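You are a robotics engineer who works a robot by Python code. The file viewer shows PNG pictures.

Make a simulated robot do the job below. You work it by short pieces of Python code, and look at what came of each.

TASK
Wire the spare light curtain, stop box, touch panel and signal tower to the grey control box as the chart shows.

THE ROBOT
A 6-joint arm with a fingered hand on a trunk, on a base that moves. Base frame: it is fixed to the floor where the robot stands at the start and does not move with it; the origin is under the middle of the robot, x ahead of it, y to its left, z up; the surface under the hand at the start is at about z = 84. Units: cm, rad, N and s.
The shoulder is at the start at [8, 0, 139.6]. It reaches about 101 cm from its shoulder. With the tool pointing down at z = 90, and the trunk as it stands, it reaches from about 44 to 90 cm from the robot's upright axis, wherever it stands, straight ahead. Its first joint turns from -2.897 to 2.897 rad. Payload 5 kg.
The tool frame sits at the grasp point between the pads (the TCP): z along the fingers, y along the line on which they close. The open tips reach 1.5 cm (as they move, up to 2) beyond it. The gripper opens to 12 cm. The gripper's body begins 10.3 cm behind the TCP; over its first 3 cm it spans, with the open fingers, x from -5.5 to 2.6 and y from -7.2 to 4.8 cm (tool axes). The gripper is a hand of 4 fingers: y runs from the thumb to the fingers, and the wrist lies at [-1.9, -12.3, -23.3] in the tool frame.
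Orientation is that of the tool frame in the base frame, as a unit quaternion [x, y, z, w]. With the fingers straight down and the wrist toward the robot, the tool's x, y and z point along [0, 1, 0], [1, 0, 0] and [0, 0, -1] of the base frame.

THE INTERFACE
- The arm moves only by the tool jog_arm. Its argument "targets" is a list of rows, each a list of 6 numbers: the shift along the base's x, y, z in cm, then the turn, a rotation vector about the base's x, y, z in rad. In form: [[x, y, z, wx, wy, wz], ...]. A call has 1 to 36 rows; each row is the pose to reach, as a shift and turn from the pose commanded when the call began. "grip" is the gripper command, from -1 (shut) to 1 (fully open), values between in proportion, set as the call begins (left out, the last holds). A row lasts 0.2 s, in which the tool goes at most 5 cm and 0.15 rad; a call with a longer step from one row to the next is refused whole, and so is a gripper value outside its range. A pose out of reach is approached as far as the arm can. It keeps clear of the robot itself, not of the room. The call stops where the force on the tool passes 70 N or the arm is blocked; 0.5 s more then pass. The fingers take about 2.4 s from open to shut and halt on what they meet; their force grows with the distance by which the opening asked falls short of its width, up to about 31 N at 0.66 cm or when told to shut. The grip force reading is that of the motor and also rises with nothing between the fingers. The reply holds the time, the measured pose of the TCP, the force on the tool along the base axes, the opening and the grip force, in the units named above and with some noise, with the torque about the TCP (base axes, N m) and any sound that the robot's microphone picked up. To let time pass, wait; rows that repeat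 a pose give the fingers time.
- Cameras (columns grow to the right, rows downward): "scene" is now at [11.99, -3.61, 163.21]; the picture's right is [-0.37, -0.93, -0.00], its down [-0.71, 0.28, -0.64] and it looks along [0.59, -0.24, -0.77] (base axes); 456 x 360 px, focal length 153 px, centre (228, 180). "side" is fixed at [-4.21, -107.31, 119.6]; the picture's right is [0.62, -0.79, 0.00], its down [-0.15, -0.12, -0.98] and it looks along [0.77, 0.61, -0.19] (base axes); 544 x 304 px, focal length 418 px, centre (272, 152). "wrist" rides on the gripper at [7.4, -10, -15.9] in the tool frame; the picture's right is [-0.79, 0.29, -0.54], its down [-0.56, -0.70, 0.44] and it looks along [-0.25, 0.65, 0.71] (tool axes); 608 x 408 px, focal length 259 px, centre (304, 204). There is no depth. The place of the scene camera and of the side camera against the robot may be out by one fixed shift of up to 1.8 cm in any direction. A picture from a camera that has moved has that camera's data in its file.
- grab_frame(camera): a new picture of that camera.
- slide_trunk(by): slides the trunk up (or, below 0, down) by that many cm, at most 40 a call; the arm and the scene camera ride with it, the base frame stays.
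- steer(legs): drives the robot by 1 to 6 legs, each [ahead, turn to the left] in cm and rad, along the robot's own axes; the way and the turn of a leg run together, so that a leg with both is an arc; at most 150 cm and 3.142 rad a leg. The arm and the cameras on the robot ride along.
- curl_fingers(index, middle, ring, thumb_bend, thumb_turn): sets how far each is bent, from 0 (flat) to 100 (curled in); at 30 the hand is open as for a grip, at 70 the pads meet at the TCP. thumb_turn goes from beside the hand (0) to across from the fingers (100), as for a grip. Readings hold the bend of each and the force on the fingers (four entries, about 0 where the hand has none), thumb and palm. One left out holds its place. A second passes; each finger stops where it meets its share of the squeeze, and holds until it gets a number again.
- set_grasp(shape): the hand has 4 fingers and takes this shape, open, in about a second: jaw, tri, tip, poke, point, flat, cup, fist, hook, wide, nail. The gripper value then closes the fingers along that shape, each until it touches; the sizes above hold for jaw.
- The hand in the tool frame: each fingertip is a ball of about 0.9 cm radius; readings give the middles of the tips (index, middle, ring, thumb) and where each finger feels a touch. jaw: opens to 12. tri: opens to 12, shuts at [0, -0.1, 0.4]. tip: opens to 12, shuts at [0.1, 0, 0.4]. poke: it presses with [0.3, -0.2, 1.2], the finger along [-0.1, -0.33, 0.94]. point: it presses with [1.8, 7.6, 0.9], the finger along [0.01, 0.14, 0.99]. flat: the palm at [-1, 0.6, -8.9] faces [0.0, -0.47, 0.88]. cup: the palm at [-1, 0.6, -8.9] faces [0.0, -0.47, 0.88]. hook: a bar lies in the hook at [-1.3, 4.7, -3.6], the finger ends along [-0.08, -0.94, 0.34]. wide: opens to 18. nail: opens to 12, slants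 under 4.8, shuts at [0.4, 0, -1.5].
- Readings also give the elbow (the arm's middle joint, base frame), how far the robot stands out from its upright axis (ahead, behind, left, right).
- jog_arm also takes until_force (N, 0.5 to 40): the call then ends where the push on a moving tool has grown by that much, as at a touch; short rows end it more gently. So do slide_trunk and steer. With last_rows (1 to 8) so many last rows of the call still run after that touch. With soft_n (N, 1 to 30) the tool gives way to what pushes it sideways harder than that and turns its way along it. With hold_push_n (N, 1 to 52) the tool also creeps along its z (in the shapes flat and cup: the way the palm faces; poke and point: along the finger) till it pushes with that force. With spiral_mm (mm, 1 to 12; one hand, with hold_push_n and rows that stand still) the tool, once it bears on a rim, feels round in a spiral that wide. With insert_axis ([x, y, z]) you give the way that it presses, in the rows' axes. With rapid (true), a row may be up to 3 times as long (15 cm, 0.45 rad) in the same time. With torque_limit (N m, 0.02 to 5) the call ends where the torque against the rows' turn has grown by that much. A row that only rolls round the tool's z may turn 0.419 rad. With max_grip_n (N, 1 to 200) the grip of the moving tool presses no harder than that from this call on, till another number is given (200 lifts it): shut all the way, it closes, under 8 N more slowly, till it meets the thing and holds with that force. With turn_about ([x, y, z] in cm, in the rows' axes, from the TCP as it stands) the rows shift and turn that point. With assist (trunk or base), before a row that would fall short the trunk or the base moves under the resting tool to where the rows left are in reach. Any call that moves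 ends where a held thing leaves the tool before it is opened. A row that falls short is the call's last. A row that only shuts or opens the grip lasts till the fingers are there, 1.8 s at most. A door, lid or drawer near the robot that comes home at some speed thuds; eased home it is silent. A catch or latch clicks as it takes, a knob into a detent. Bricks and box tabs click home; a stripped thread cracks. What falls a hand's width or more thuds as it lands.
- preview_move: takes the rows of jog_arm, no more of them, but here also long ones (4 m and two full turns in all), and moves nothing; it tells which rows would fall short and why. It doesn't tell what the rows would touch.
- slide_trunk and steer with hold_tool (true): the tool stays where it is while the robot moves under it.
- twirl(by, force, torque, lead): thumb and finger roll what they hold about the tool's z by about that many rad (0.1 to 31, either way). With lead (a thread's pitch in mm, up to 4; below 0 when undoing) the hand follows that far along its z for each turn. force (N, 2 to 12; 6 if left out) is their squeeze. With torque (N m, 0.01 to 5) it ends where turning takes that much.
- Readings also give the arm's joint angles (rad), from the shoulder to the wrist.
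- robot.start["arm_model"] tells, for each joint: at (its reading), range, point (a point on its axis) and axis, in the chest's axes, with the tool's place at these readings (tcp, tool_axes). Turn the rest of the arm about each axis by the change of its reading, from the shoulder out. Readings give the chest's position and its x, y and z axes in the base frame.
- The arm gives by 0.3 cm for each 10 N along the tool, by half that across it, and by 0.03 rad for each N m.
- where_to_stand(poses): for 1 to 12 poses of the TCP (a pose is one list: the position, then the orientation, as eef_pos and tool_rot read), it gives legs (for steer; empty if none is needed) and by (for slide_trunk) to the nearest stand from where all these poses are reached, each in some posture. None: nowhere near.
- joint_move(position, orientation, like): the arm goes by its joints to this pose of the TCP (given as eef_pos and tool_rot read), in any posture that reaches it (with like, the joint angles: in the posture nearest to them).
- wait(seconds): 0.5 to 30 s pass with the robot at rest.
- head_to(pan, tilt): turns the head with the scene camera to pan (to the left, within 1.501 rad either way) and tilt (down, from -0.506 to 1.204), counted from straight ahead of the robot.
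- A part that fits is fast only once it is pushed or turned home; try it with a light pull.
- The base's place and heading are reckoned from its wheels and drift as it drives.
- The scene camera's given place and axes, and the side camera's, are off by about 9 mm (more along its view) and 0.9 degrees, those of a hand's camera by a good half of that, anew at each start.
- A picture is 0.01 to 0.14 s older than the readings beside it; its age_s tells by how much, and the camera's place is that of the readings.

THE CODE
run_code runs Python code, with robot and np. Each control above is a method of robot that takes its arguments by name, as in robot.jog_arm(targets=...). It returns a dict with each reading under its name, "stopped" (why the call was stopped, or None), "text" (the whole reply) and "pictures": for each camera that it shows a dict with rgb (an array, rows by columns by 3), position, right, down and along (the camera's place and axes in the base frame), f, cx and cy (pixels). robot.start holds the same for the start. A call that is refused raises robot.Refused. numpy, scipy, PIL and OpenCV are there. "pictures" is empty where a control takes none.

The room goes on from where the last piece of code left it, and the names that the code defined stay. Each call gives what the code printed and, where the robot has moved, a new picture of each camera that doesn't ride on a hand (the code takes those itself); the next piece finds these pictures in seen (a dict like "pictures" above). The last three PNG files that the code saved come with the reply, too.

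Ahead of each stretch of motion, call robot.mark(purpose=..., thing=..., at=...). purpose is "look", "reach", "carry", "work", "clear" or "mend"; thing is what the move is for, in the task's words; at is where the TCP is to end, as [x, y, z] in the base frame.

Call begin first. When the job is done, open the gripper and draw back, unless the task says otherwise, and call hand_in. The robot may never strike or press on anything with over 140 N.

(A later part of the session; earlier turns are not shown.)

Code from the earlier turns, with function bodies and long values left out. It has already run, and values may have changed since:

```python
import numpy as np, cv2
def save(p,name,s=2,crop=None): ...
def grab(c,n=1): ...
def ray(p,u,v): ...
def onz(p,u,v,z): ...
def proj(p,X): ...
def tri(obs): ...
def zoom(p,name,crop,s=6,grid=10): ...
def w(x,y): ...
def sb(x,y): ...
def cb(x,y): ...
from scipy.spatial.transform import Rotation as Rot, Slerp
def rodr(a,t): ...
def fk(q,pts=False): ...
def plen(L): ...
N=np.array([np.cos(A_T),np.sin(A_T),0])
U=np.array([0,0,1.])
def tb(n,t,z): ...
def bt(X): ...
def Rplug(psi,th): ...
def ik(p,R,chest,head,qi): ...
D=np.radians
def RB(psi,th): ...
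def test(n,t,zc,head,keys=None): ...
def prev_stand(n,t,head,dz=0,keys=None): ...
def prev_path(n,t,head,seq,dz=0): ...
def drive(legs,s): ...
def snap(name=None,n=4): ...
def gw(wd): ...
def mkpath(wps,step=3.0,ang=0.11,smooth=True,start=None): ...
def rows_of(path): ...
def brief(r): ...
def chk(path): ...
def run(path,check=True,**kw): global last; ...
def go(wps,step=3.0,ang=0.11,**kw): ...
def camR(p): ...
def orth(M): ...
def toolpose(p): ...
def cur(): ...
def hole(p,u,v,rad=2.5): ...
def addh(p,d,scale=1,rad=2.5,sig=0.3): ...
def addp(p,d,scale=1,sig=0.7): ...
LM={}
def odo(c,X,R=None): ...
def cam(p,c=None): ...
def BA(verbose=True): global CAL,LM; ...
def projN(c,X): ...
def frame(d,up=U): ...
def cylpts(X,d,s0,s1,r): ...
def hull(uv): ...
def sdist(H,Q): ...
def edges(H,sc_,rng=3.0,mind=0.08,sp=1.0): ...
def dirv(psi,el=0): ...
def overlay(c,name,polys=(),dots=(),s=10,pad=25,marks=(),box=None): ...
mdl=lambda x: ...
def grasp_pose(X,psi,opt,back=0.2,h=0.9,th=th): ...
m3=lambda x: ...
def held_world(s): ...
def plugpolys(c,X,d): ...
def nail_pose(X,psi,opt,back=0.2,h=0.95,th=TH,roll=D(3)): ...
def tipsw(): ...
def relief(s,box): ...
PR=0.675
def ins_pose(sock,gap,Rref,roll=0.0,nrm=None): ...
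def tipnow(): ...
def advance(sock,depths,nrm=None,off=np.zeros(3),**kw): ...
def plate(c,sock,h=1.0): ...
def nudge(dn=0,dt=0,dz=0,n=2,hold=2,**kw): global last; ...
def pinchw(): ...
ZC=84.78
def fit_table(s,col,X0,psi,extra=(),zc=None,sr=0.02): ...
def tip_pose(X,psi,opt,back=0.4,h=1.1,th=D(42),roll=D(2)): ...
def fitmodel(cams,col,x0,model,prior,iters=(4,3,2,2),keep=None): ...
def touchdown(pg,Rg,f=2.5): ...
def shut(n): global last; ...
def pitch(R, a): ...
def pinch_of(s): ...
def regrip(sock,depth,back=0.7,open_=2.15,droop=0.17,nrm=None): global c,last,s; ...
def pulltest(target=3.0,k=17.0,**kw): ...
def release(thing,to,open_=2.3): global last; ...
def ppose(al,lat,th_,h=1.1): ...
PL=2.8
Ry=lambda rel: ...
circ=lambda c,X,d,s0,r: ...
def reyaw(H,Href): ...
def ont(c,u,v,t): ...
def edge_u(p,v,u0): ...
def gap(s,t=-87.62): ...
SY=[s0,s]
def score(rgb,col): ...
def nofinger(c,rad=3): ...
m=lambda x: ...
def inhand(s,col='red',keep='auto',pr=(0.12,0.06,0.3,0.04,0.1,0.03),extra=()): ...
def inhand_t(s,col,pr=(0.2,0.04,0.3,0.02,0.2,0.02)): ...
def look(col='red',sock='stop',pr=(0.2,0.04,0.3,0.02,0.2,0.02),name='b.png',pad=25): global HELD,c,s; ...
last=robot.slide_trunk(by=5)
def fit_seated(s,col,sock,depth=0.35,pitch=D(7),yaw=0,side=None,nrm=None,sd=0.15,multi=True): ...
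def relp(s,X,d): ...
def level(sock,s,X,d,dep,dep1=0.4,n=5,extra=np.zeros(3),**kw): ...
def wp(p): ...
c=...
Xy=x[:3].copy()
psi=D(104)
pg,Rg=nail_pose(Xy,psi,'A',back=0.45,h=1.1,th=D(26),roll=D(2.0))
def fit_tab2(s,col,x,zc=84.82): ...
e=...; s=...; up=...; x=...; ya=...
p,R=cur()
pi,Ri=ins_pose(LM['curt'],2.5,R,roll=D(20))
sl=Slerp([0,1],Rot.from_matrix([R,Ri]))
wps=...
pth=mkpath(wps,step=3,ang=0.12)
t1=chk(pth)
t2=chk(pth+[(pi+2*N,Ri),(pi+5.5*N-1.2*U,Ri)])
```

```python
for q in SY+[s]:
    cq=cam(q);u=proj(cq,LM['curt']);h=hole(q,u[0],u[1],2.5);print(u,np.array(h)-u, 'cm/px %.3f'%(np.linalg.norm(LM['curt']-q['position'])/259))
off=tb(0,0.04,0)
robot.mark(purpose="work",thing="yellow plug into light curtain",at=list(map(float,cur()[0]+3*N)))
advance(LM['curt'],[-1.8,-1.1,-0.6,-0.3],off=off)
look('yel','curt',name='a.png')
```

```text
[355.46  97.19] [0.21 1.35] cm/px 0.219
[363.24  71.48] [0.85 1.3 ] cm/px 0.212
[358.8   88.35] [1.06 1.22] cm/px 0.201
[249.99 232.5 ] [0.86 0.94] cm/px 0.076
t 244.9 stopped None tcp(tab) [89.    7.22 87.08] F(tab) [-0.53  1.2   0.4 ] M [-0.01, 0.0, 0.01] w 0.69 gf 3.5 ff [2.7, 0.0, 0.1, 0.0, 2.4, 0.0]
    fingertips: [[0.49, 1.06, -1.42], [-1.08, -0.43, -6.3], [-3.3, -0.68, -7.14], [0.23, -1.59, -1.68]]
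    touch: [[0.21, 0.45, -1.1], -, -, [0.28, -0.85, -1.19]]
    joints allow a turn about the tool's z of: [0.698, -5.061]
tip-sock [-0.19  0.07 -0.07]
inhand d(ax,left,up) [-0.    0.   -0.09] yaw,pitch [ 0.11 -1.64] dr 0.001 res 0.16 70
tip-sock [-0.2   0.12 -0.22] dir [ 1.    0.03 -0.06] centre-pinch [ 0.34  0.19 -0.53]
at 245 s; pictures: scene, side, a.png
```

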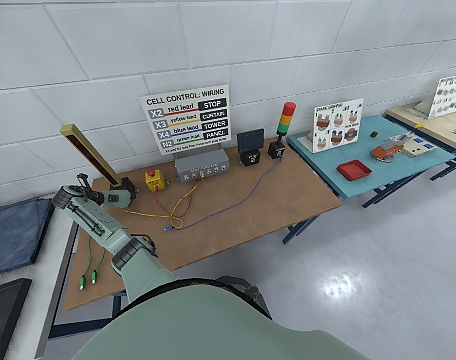

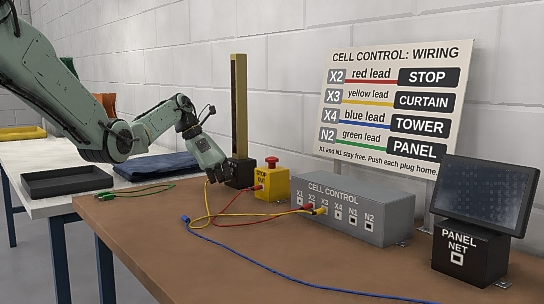

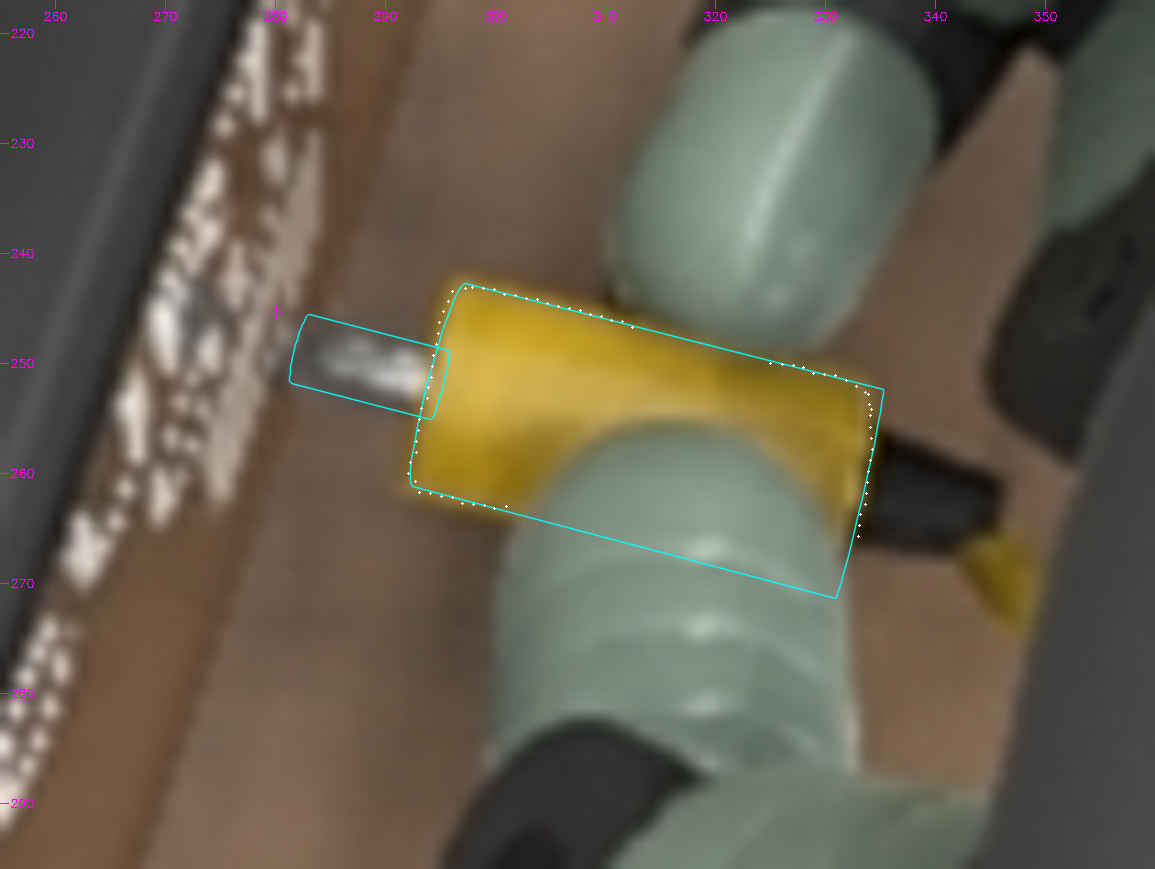

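```python
off=tb(0,0.04,-0.06)
advance(LM['curt'],[-0.15,0,0.15,0.3,0.45,0.6,0.8],off=off,until_force=3.5)
look('yel','curt')
```

```text
t 246.9 stopped None tcp(tab) [89.75  7.14 87.19] F(tab) [-4.05  0.05 -0.3 ] M [0.01, 0.0, -0.01] w 0.62 gf 5.8 ff [5.5, 0.1, 0.0, 0.1, 5.0, 0.0]
    fingertips: [[0.49, 1.06, -1.42], [-1.08, -0.29, -6.66], [-3.27, -0.53, -7.55], [0.23, -1.59, -1.68]]
    touch: [[0.05, 0.4, -0.8], -, -, [0.19, -0.91, -0.98]]
    joints allow a turn about the tool's z of: [0.698, -5.061]
tip-sock [0.64 0.06 0.08]
inhand d(ax,left,up) [-0.37  0.   -0.12] yaw,pitch [0.16 2.73] dr -0.004 res 0.16 79
tip-sock [0.27 0.06 0.11] dir [ 1.    0.02 -0.02] centre-pinch [-0.03  0.22 -0.62]
at 247 s; pictures: scene, side, b.png
```

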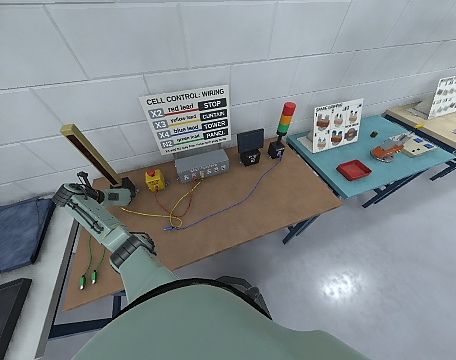

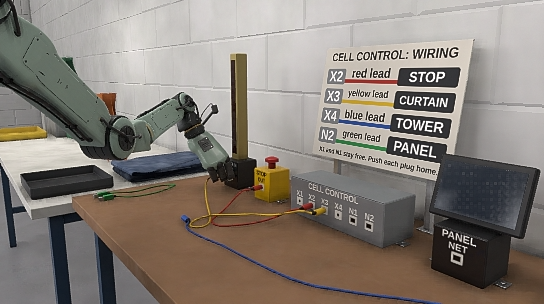

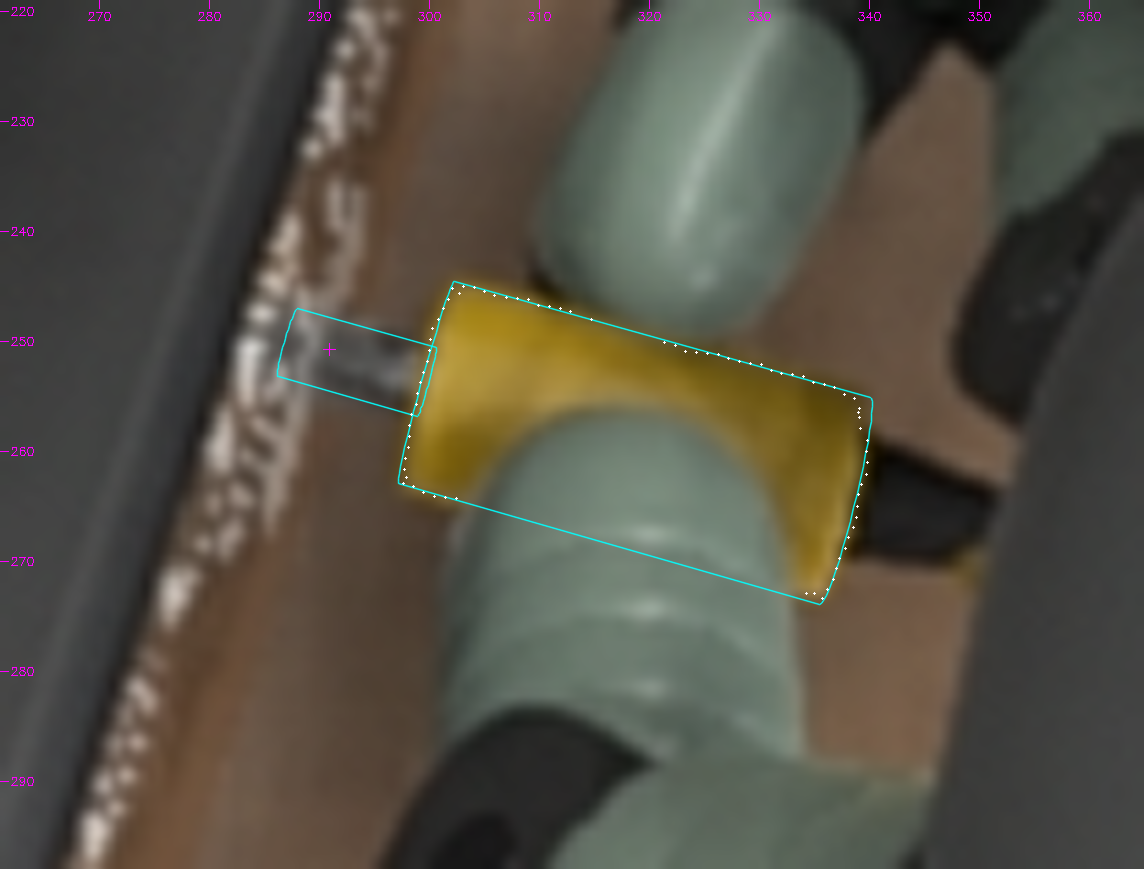

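```python
tgt=regrip('curt',0.25,back=0.5,open_=2.15,droop=0.85)
X,d,E,dep=fit_seated(s,'yel','curt',depth=0.22,pitch=D(10))
overlay(c,'b.png',plugpolys(c,X,d),[E],marks=[proj(c,LM['curt'])],pad=30,s=11)
ya,up,e=relp(s,X,d)
```

```text
shift [-0.55  0.2  -1.62]
t 249.2 stopped None tcp(tab) [89.36  7.34 85.7 ] F(tab) [ 0.11  0.34 -0.1 ] M [0.05, 0.03, 0.0] w 2.32 gf 0.1 ff [0.0, 0.0, 0.0, 0.1, 0.0, 0.1]
    fingertips: [[0.45, 2.11, -1.57], [-1.1, -0.39, -5.65], [-3.32, -0.86, -6.51], [0.25, -2.11, -1.61]]
    joints allow a turn about the tool's z of: [0.698, -5.061]
left [-0.01  0.32 -0.05]
seated depth 0.01 yaw,pitch [ 6.59 27.32] off [ 0.03 -0.02] dr -0.002 res 0.13 104 99
pinch rel plug: axial -0.34 thumbward 0.06 up 0.49
at 249 s; pictures: scene, side, b.png
```

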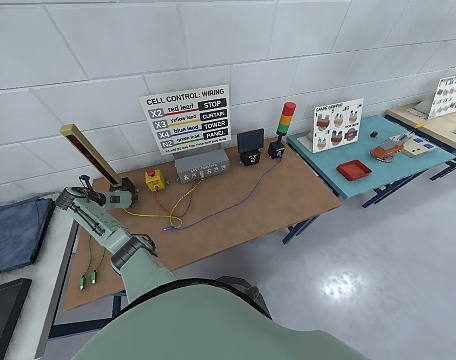

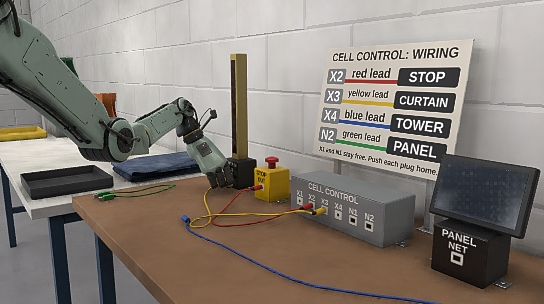

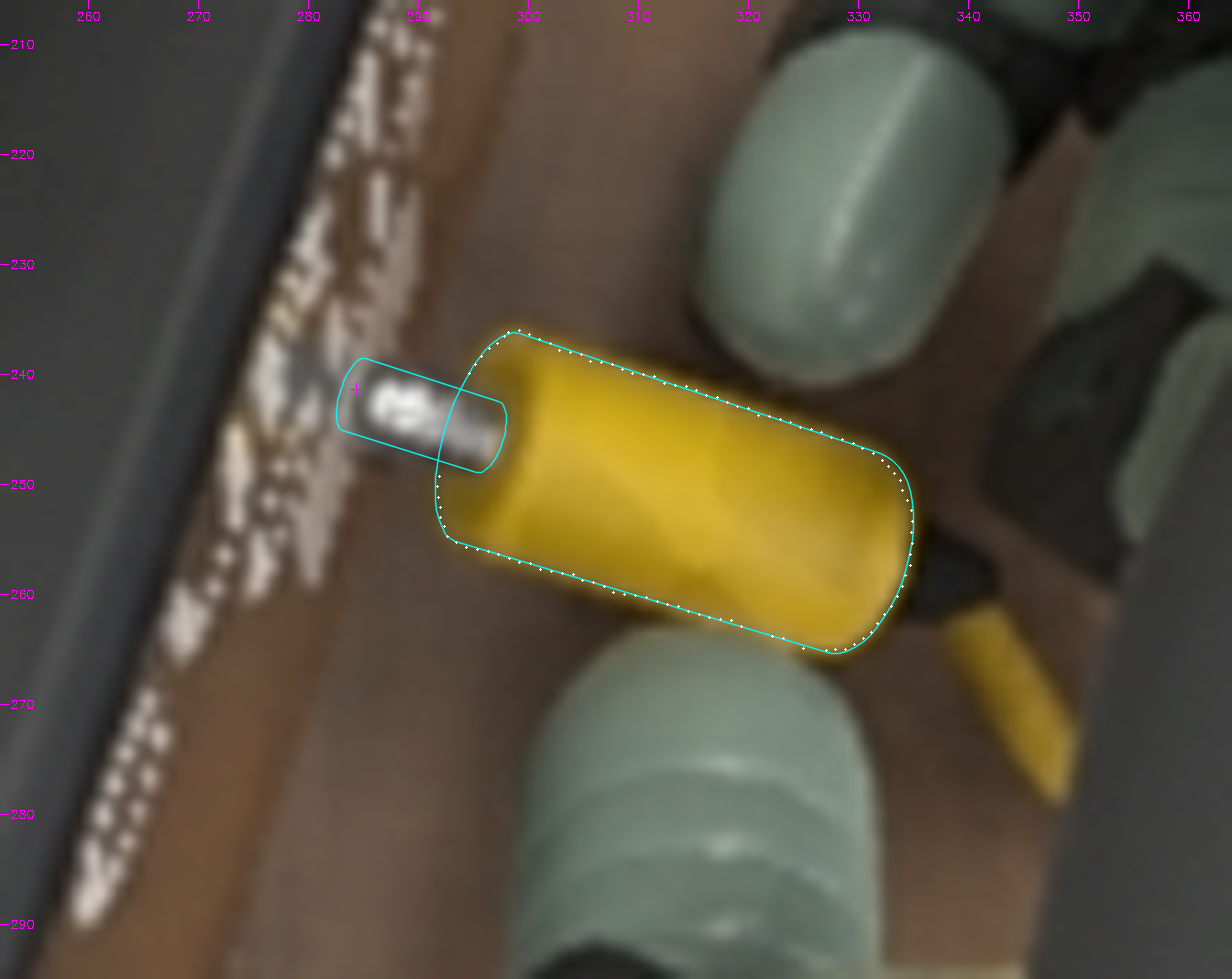

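```python
p,R=cur()
dv=-(e@up+0.03)*up-(e@ya)*ya+(-0.5-e@d)*d;print(bt(dv))
run([(p+dv*f,R) for f in (0.5,1,1)],check=False,until_force=3)
s=snap(n=2);c=cam(s)
X,d,E,dep=fit_seated(s,'yel','curt',depth=0.05,pitch=np.tan(D(27)),yaw=D(6),multi=False)
ya,up,e=relp(s,X,d)
if abs(e@up)<0.25:
    shut(9)
    s=snap(n=2);c=cam(s)
    X,d,E,dep=fit_seated(s,'yel','curt',depth=0.05,pitch=np.tan(D(27)),yaw=D(6),multi=False)
    ya,up,e=relp(s,X,d)
    overlay(c,'a.png',plugpolys(c,X,d),[E],marks=[proj(c,LM['curt'])],pad=30,s=9)
    if abs(e@up)<0.35:
        level('curt',s,X,d,dep,dep1=0.35)
        s=snap(n=2);c=cam(s)
        X,d,E,dep=fit_seated(s,'yel','curt',depth=0.25,pitch=D(0),yaw=0,multi=False)
        relp(s,X,d)
overlay(c,'b.png',plugpolys(c,X,d),[E],marks=[proj(c,LM['curt'])],pad=30,s=11)
```

```text
[ 0.09  0.07 -0.54]
t 250.1 stopped None tcp(tab) [89.5   7.44 85.04] F(tab) [-0.26 -0.17 -0.3 ] M [0.0, -0.01, -0.02] w 2.32 gf 0.0 ff [0.0, 0.0, 0.0, 0.1, 0.0, 0.0]
    fingertips: [[0.45, 2.11, -1.57], [-1.1, -0.39, -5.65], [-3.32, -0.86, -6.51], [0.25, -2.11, -1.61]]
    joints allow a turn about the tool's z of: [0.698, -5.061]
seated depth -0.10 yaw,pitch [ 5.86 27.48] off [ 0.05 -0.02] dr 0.004 res 0.11 111 108
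pinch rel plug: axial -0.51 thumbward -0.03 up -0.06
t 251.2 stopped None tcp(tab) [89.48  7.45 85.04] F(tab) [-0.48  1.01  0.6 ] M [-0.01, -0.01, 0.0] w 1.17 gf 9.8 ff [3.0, 0.0, 0.0, 0.0, 3.3, 0.1]
    mean force: [0.04, 0.27, -0.05]
    fingertips: [[0.49, 1.22, -1.58], [-1.1, -0.3, -5.93], [-3.37, -0.82, -6.82], [0.37, -1.74, -1.76]]
    touch: [[0.35, 0.54, -1.68], -, -, [0.55, -0.93, -1.78]]
    joints allow a turn about the tool's z of: [0.698, -5.061]
[array([89.06,  5.76, 86.39]), array([88.97,  8.55, 87.4 ])]
seated depth -0.14 yaw,pitch [ 4.47 25.58] off [ 0.05 -0.02] dr -0.002 res 0.17 80 69
pinch rel plug: axial -0.35 thumbward 0.13 up -0.04
pinch rel plug: axial -0.35 thumbward 0.13 up -0.04
total [0.22 0.03 1.21]
t 252.6 stopped None tcp(tab) [89.53  7.52 86.14] F(tab) [-4.87 -0.38 -2.3 ] M [0.06, -0.06, -0.02] w 0.75 gf 9.0 ff [8.5, 0.0, 0.1, 0.0, 6.9, 0.1]
    fingertips: [[0.51, 1.15, -1.56], [-1.15, -0.24, -6.88], [-3.27, -0.49, -7.71], [0.3, -1.59, -1.73]]
    touch: [[0.49, 0.56, -1.6], -, -, [0.37, -0.8, -1.7]]
    joints allow a turn about the tool's z of: [0.698, -5.061]
seated depth 0.23 yaw,pitch [2.62 2.35] off [ 0.06 -0.03] dr -0.006 res 0.18 87 69
pinch rel plug: axial -0.29 thumbward 0.05 up -0.14
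at 253 s; pictures: scene, side, a.png, b.png
```

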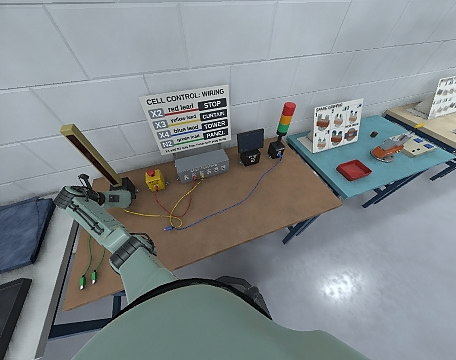

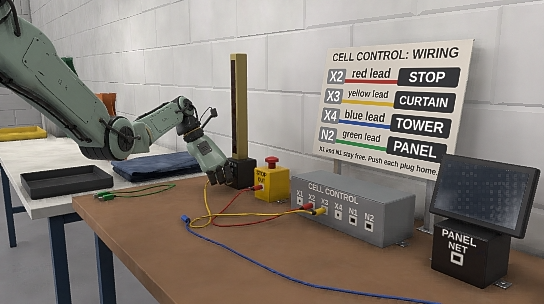

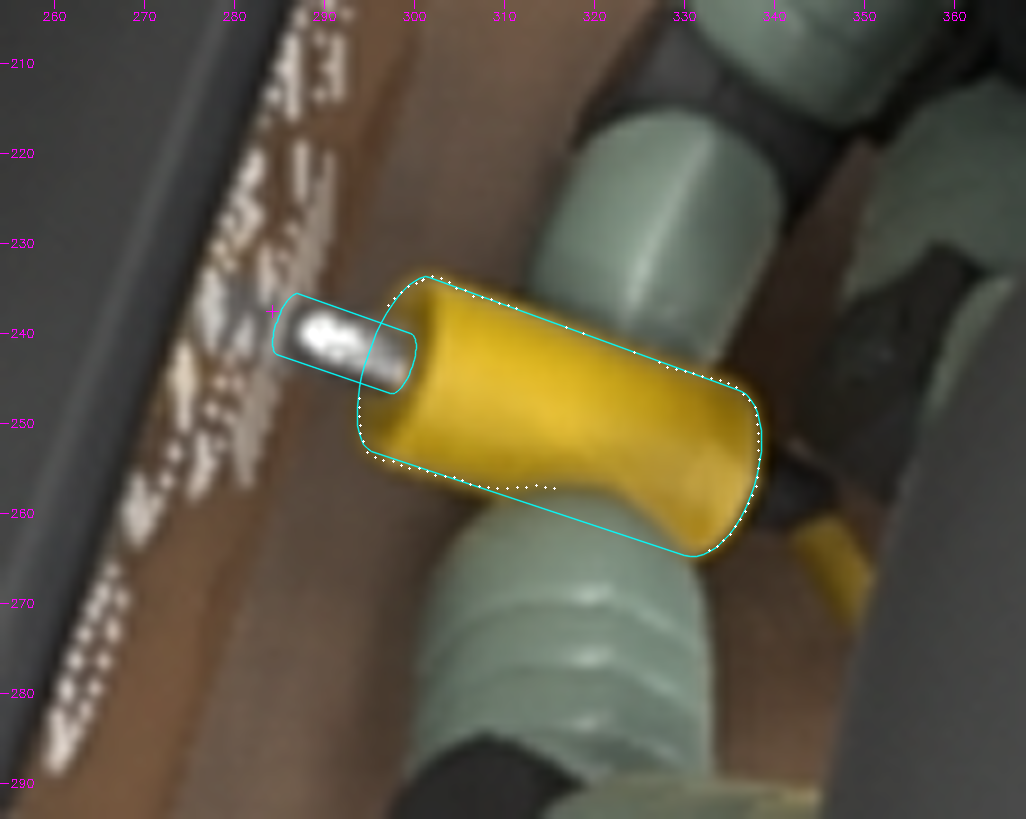

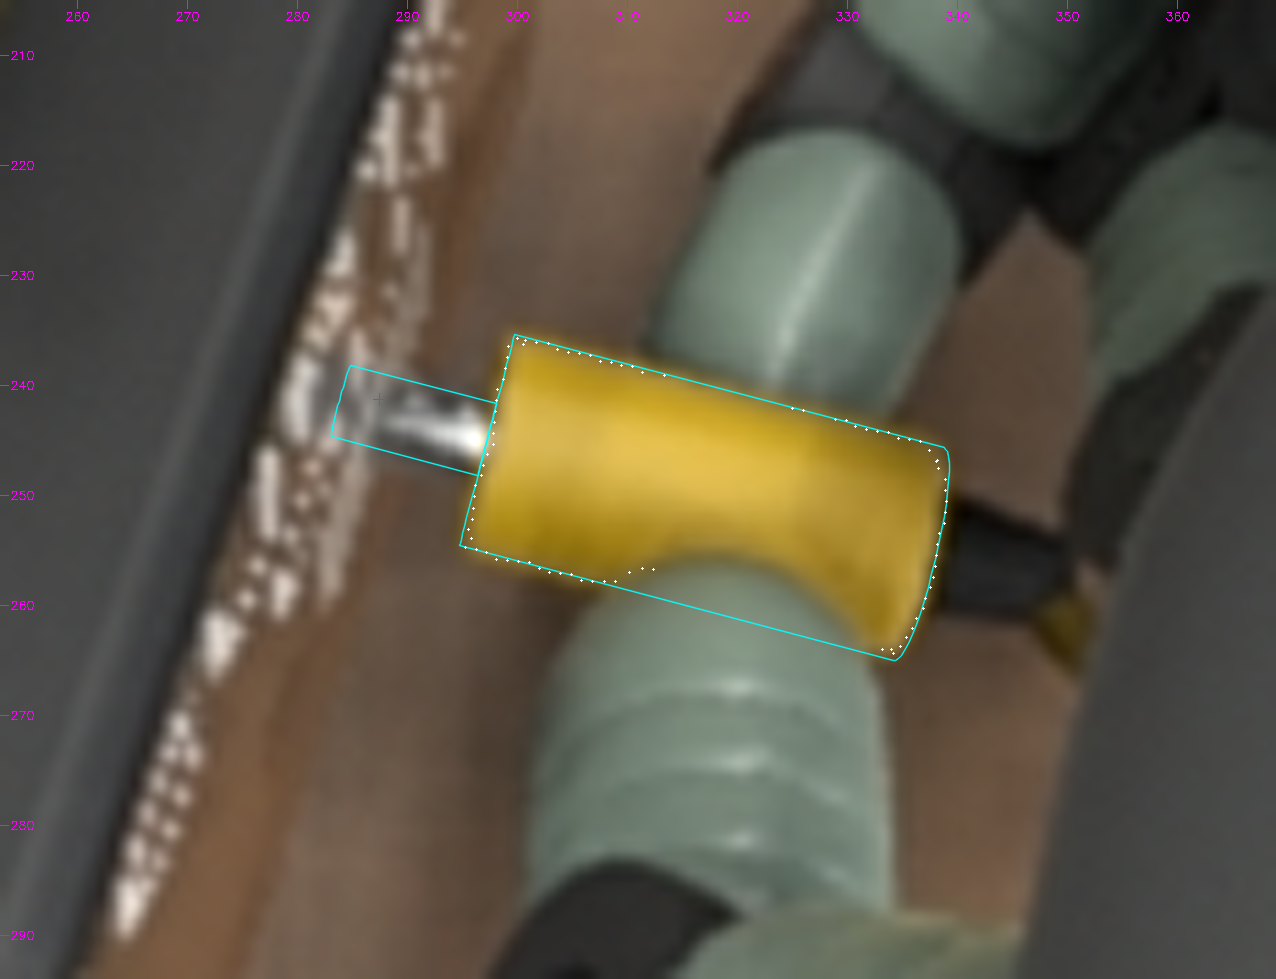

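```python
shut(25)
robot.mark(purpose="work",thing="yellow plug into light curtain",at=list(map(float,cur()[0]+0.7*N)))
nudge(dn=1.1,dt=0.06,dz=0.03,n=7,hold=2,until_force=13)
s=snap(n=2);c=cam(s)
X,d,E,dep=fit_seated(s,'yel','curt',depth=0.7,pitch=D(0),yaw=0,multi=False,sd=0.5)
relp(s,X,d)
overlay(c,'b.png',plugpolys(c,X,d),[E],marks=[proj(c,LM['curt'])],pad=30,s=11)
```

```text
t 253.3 stopped None tcp(tab) [89.58  7.51 86.13] F(tab) [-3.02 -1.85 -3.  ] M [0.02, -0.03, -0.04] w 0.72 gf 24.7 ff [22.6, 0.0, 0.0, 0.0, 20.7, 0.0]
    mean force: [-4.34, -0.05, -2.36]
    fingertips: [[0.49, 1.05, -1.51], [-1.11, -0.32, -6.83], [-3.27, -0.49, -7.71], [0.2, -1.37, -1.79]]
    touch: [[0.47, 0.55, -1.67], -, -, [0.35, -0.75, -1.96]]
    joints allow a turn about the tool's z of: [0.698, -5.061]
[array([89.36,  5.89, 87.33]), array([89.06,  8.17, 88.2 ])]
t 255.1 stopped stopped in row 7: the force on the tool changed by as much as was asked; the commanded pose now lies on the row's line, as far along as the tool got tcp(tab) [89.78  7.5  85.93] F(tab) [-5.15  0.27 -0.4 ] M [-0.04, -0.08, -0.09] w 0.73 gf 25.3 ff [22.7, 0.0, 0.0, 0.1, 23.3, 0.1]
    fingertips: [[0.64, 1.14, -1.48], [-1.14, -0.38, -6.89], [-3.3, -0.32, -7.8], [0.2, -1.37, -1.79]]
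    touch: [[0.55, 0.6, -1.73], -, -, [0.43, -0.61, -1.93]]
    joints allow a turn about the tool's z of: [0.698, -5.061]
    stopped in row 7: the force on the tool changed by as much as was asked; the commanded pose now lies on the row's line, as far along as the tool got
seated depth 0.42 yaw,pitch [4.82 1.56] off [ 0.   -0.01] dr -0.002 res 0.23 88 62
pinch rel plug: axial -0.22 thumbward -0.13 up -0.49
at 255 s; pictures: scene, side, b.png
```

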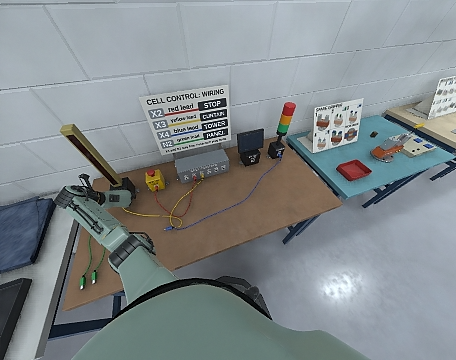

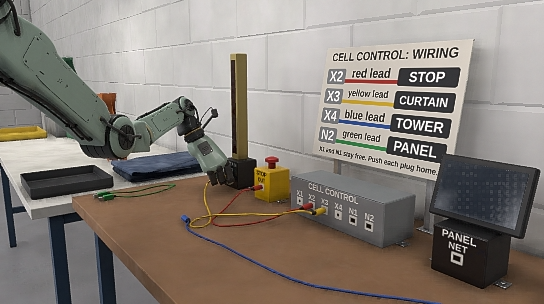

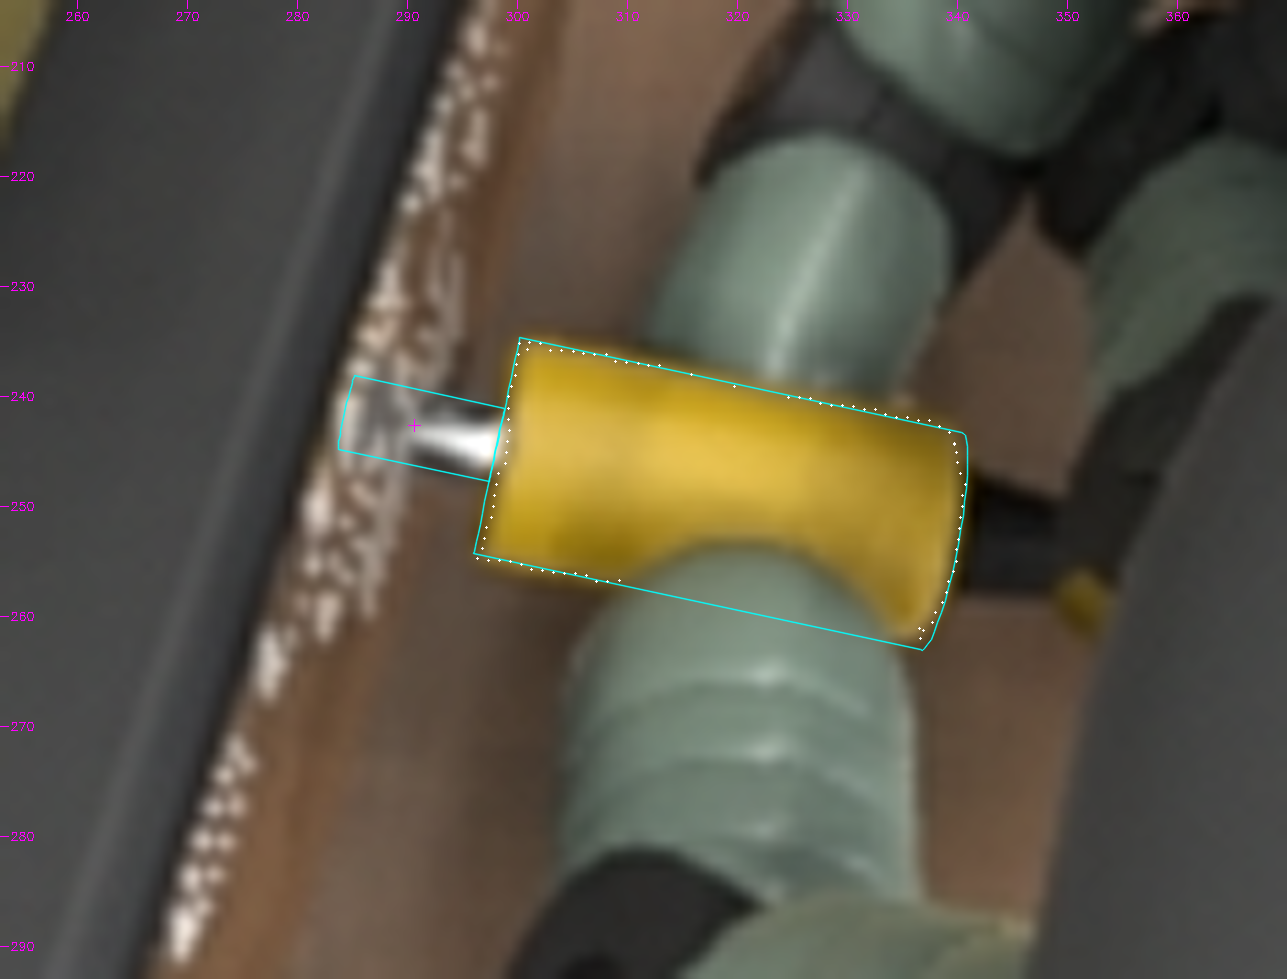

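```python
rows=[tb(0.1,0.15,0.08),tb(0.25,0.26,0.13),tb(0.45,0.3,0.16),tb(0.65,0.32,0.19),tb(0.85,0.34,0.22),tb(1.0,0.35,0.24),tb(1.0,0.35,0.24),tb(1.0,0.35,0.24)]
last=robot.jog_arm(targets=[[*map(float,r),0,0,0] for r in rows],until_force=14);brief(last)
s=snap(n=2);c=cam(s)
X,d,E,dep=fit_seated(s,'yel','curt',depth=0.7,pitch=D(0),yaw=0,multi=False,sd=0.5)
relp(s,X,d)
overlay(c,'b.png',plugpolys(c,X,d),[E],marks=[proj(c,LM['curt'])],pad=30,s=11)
```

```text
t 256.9 stopped None tcp(tab) [90.36  7.66 85.98] F(tab) [-15.41  -5.09  -3.1 ] M [0.05, -0.27, -0.21] w 0.8 gf 25.4 ff [24.3, 0.0, 0.0, 0.0, 21.1, 0.0]
    mean force: [-15.86, 0.23, -3.15]
    fingertips: [[0.61, 1.19, -1.47], [-1.14, -0.38, -6.89], [-3.3, -0.32, -7.8], [0.19, -1.29, -1.93]]
    touch: [[0.51, 0.69, -1.7], -, -, [0.34, -0.72, -1.91]]
    joints allow a turn about the tool's z of: [0.698, -5.061]
    heard: snap
seated depth 0.95 yaw,pitch [1.13 1.87] off [ 0.05 -0.05] dr -0.002 res 0.37 85 43
pinch rel plug: axial -0.13 thumbward -0.01 up -0.30
at 257 s; pictures: scene, side, b.png
```

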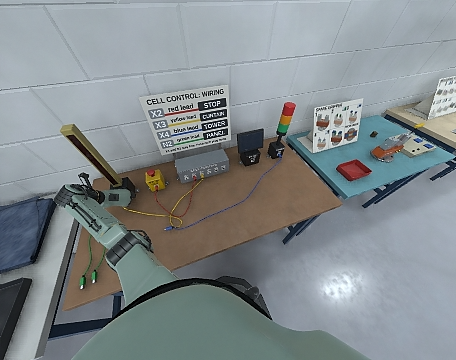

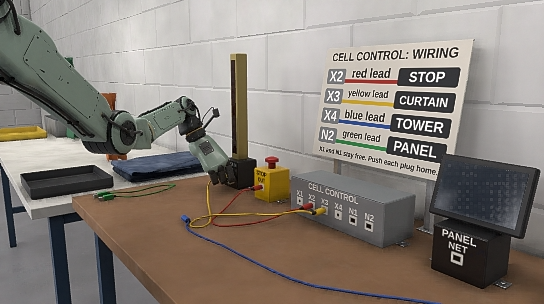

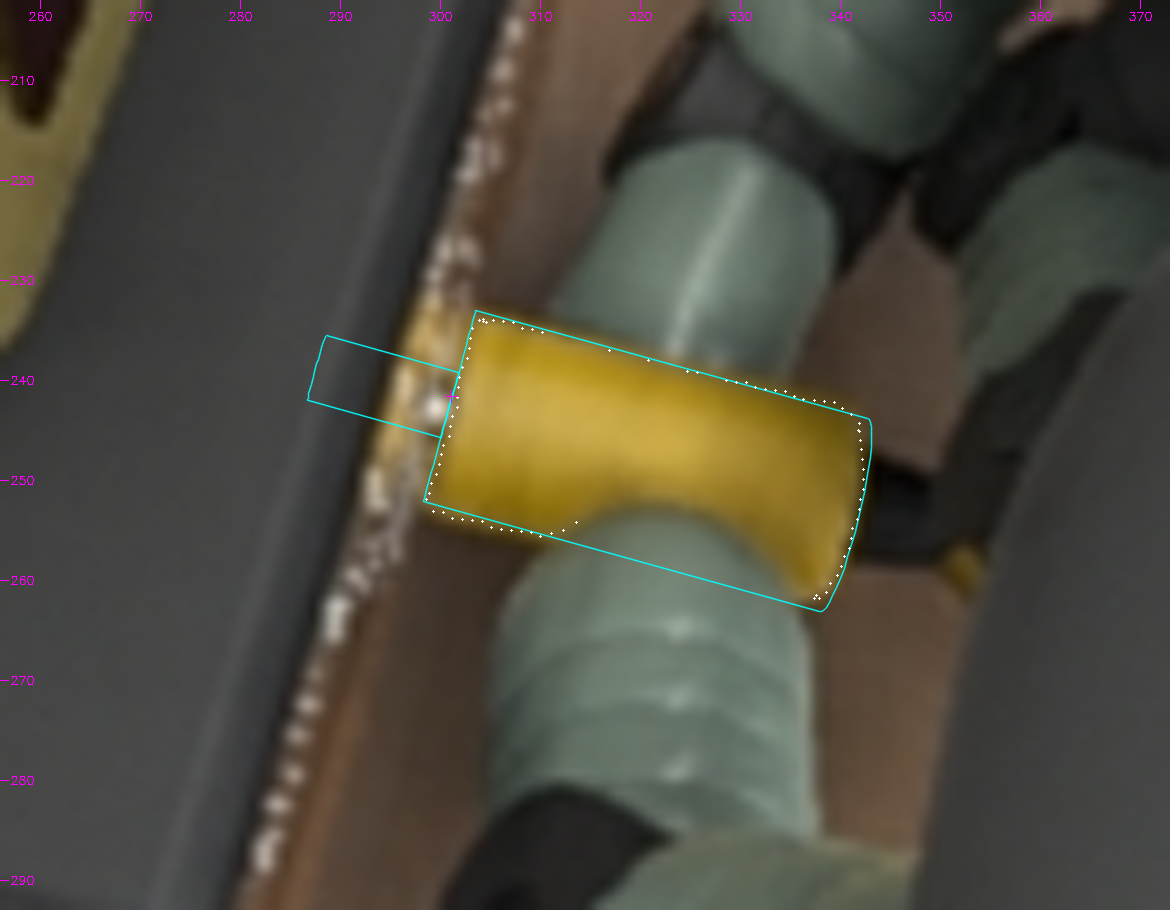

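```python
robot.mark(purpose="work",thing="yellow plug in light curtain (light pull check)",at=list(map(float,cur()[0]-0.3*N)))
nudge(dn=-1.05,dt=-0.2,dz=-0.2,n=5,hold=3)
s=snap(n=2);c=cam(s)
X,d,E,dep=fit_seated(s,'yel','curt',depth=0.9,pitch=D(0),yaw=0,multi=False,sd=0.5)
save(s,'b.png',2)
sd=grab('side',4);zoom(sd,'a.png',(160,170,330,265),7)
```

```text
t 258.6 stopped None tcp(tab) [90.12  7.64 85.98] F(tab) [ 5.61 -0.45 -0.1 ] M [0.04, 0.09, -0.03] w 0.71 gf 25.0 ff [22.9, 0.0, 0.0, 0.0, 22.2, 0.0]
    mean force: [3.96, -1.05, -0.95]
    fingertips: [[0.61, 1.19, -1.47], [-1.14, -0.38, -6.89], [-3.3, -0.32, -7.8], [0.31, -1.35, -1.79]]
    touch: [[0.57, 0.64, -1.73], -, -, [0.34, -0.68, -1.91]]
    joints allow a turn about the tool's z of: [0.698, -5.061]
    meanF(tab) [ 4.1   0.02 -0.95]
seated depth 0.90 yaw,pitch [3.08 2.14] off [ 0.03 -0.03] dr -0.001 res 0.25 83 62
at 259 s; pictures: scene, side, b.png, a.png
```

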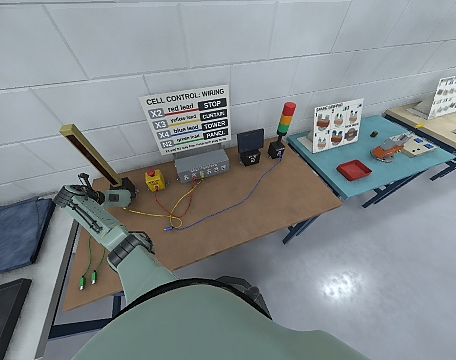

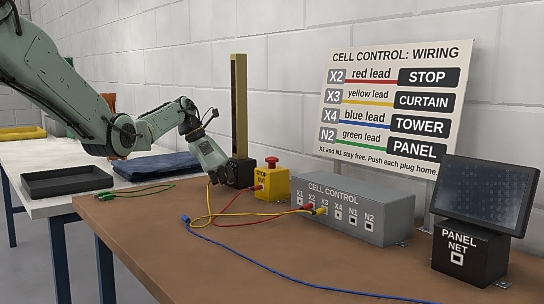

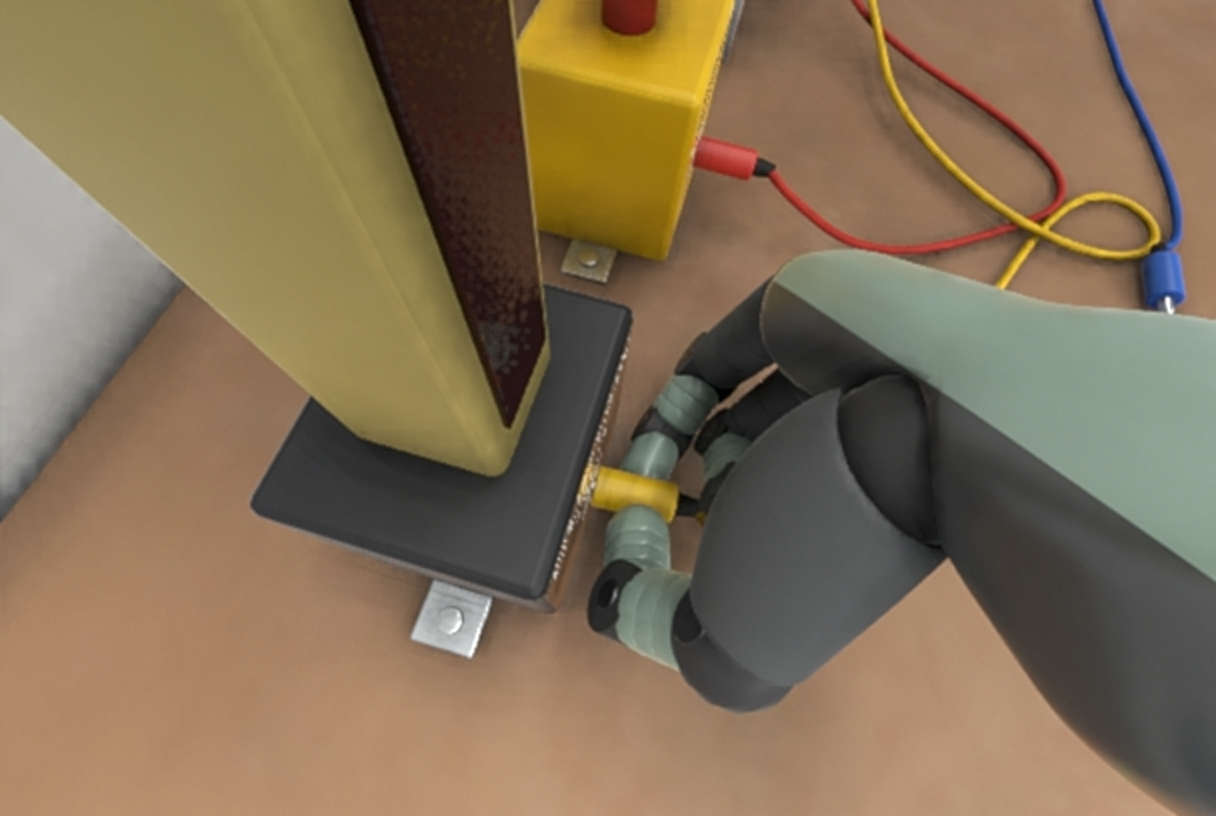

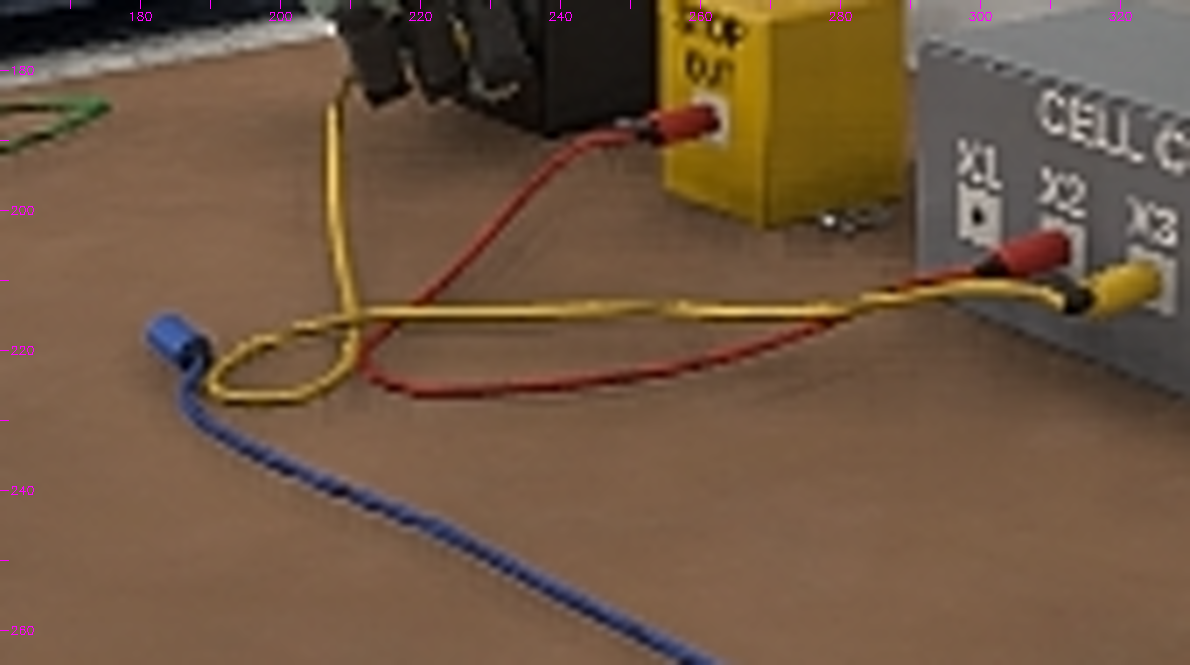

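```python
cs=cam(sd)
for nm,a,b in [('cross',(211,215.3),(522.5,116.5)),('near',(190,224.5),(578,117)),('far',(200,226.8),(553,98)),('plug',(185,218.3),(582,139))]:
    r=tri([(cs,*a),(c,*b)]) if False else None
    print(nm,bt(onz(cs,*a,84.5)),bt(onz(c,*b,84.5)))
Xb=tb(66.5,-12.75,ZC);psi=D(68)
x,H,E=fit_table(s,'blue',Xb,psi);overlay(c,'a.png',[H],[E],pad=30)
pg,Rg=nail_pose(Xb,psi,'A',back=0.4,h=1.1,th=D(24),roll=D(2.0))
p,R=cur();sl=Slerp([0,1],Rot.from_matrix([R,Rg]))
def wp(p): return [(p+tb(-0.9,-0.6,2.4),R),(p+tb(-6,-2,6),sl(0.1).as_matrix()),(pg+8.5*U+tb(2.5,3,0),sl(0.9).as_matrix()),(pg+6*U,Rg)]
pth=mkpath(wp(p),step=3.8,ang=0.125)
t1=chk(pth);t2=chk(pth+[(pg+2*U,Rg),(pg,Rg),(pg-0.5*U,Rg)]);print(len(pth),t1,'|',t2)
if 'every' in t1:
    release("yellow plug in light curtain",p+tb(-6,-2,6),open_=2.4)
    p,R=cur()
    robot.mark(purpose="reach",thing="blue lead, free plug",at=list(map(float,pg)))
    go(wp(p),step=3.8,ang=0.125)
    s=snap('a.png',n=3);c=cam(s)
    x,H,E=fit_table(s,'blue',Xb,psi);overlay(c,'b.png',[H],[E],pad=40)
```

```text
cross [ 73.17 -13.69  84.5 ] [ 72.11 -14.56  84.5 ]
near [ 65.95 -16.57  84.5 ] [ 65.91 -16.57  84.5 ]
far [ 67.17 -19.36  84.5 ] [ 68.42 -18.68  84.5 ]
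plug [ 66.88 -11.84  84.5 ] [ 65.94 -13.4   84.5 ]
blue [ 66.34 -12.99  84.78] psi 71.5 dr 0.011 res 0.19 78
17 every row is in reach | every row is in reach
t 260.1 stopped None tcp(tab) [90.05  7.61 86.13] F(tab) [-0.25 -1.    1.2 ] M [0.02, 0.01, 0.0] w 2.57 gf 0.0 ff [0.0, 1.1, 0.0, 0.0, 0.1, 0.0]
    mean force: [0.12, -0.24, 0.17]
    fingertips: [[0.41, 2.18, -1.46], [-1.17, -0.36, -5.71], [-3.28, -0.86, -6.6], [0.37, -2.33, -1.64]]
    touch: [-, [-1.36, 0.15, -2.75], -, -]
    joints allow a turn about the tool's z of: [0.698, -5.061]
t 264.0 stopped None tcp(tab) [ 66.88 -13.13  89.42] F(tab) [-0.1   0.39 -0.6 ] M [0.03, 0.0, -0.03] w 2.5 gf 0.0 ff [0.0, 0.1, 0.0, 0.1, 0.0, 0.0]
    fingertips: [[0.41, 2.18, -1.46], [-1.12, -0.48, -5.5], [-3.27, -0.76, -6.58], [0.28, -2.23, -1.7]]
    joints allow a turn about the tool's z of: [0.873, -1.745]
blue [ 66.28 -13.12  84.78] psi 69.3 dr 0.007 res 0.13 43
at 264 s; pictures: scene, side, a.png, b.png
```

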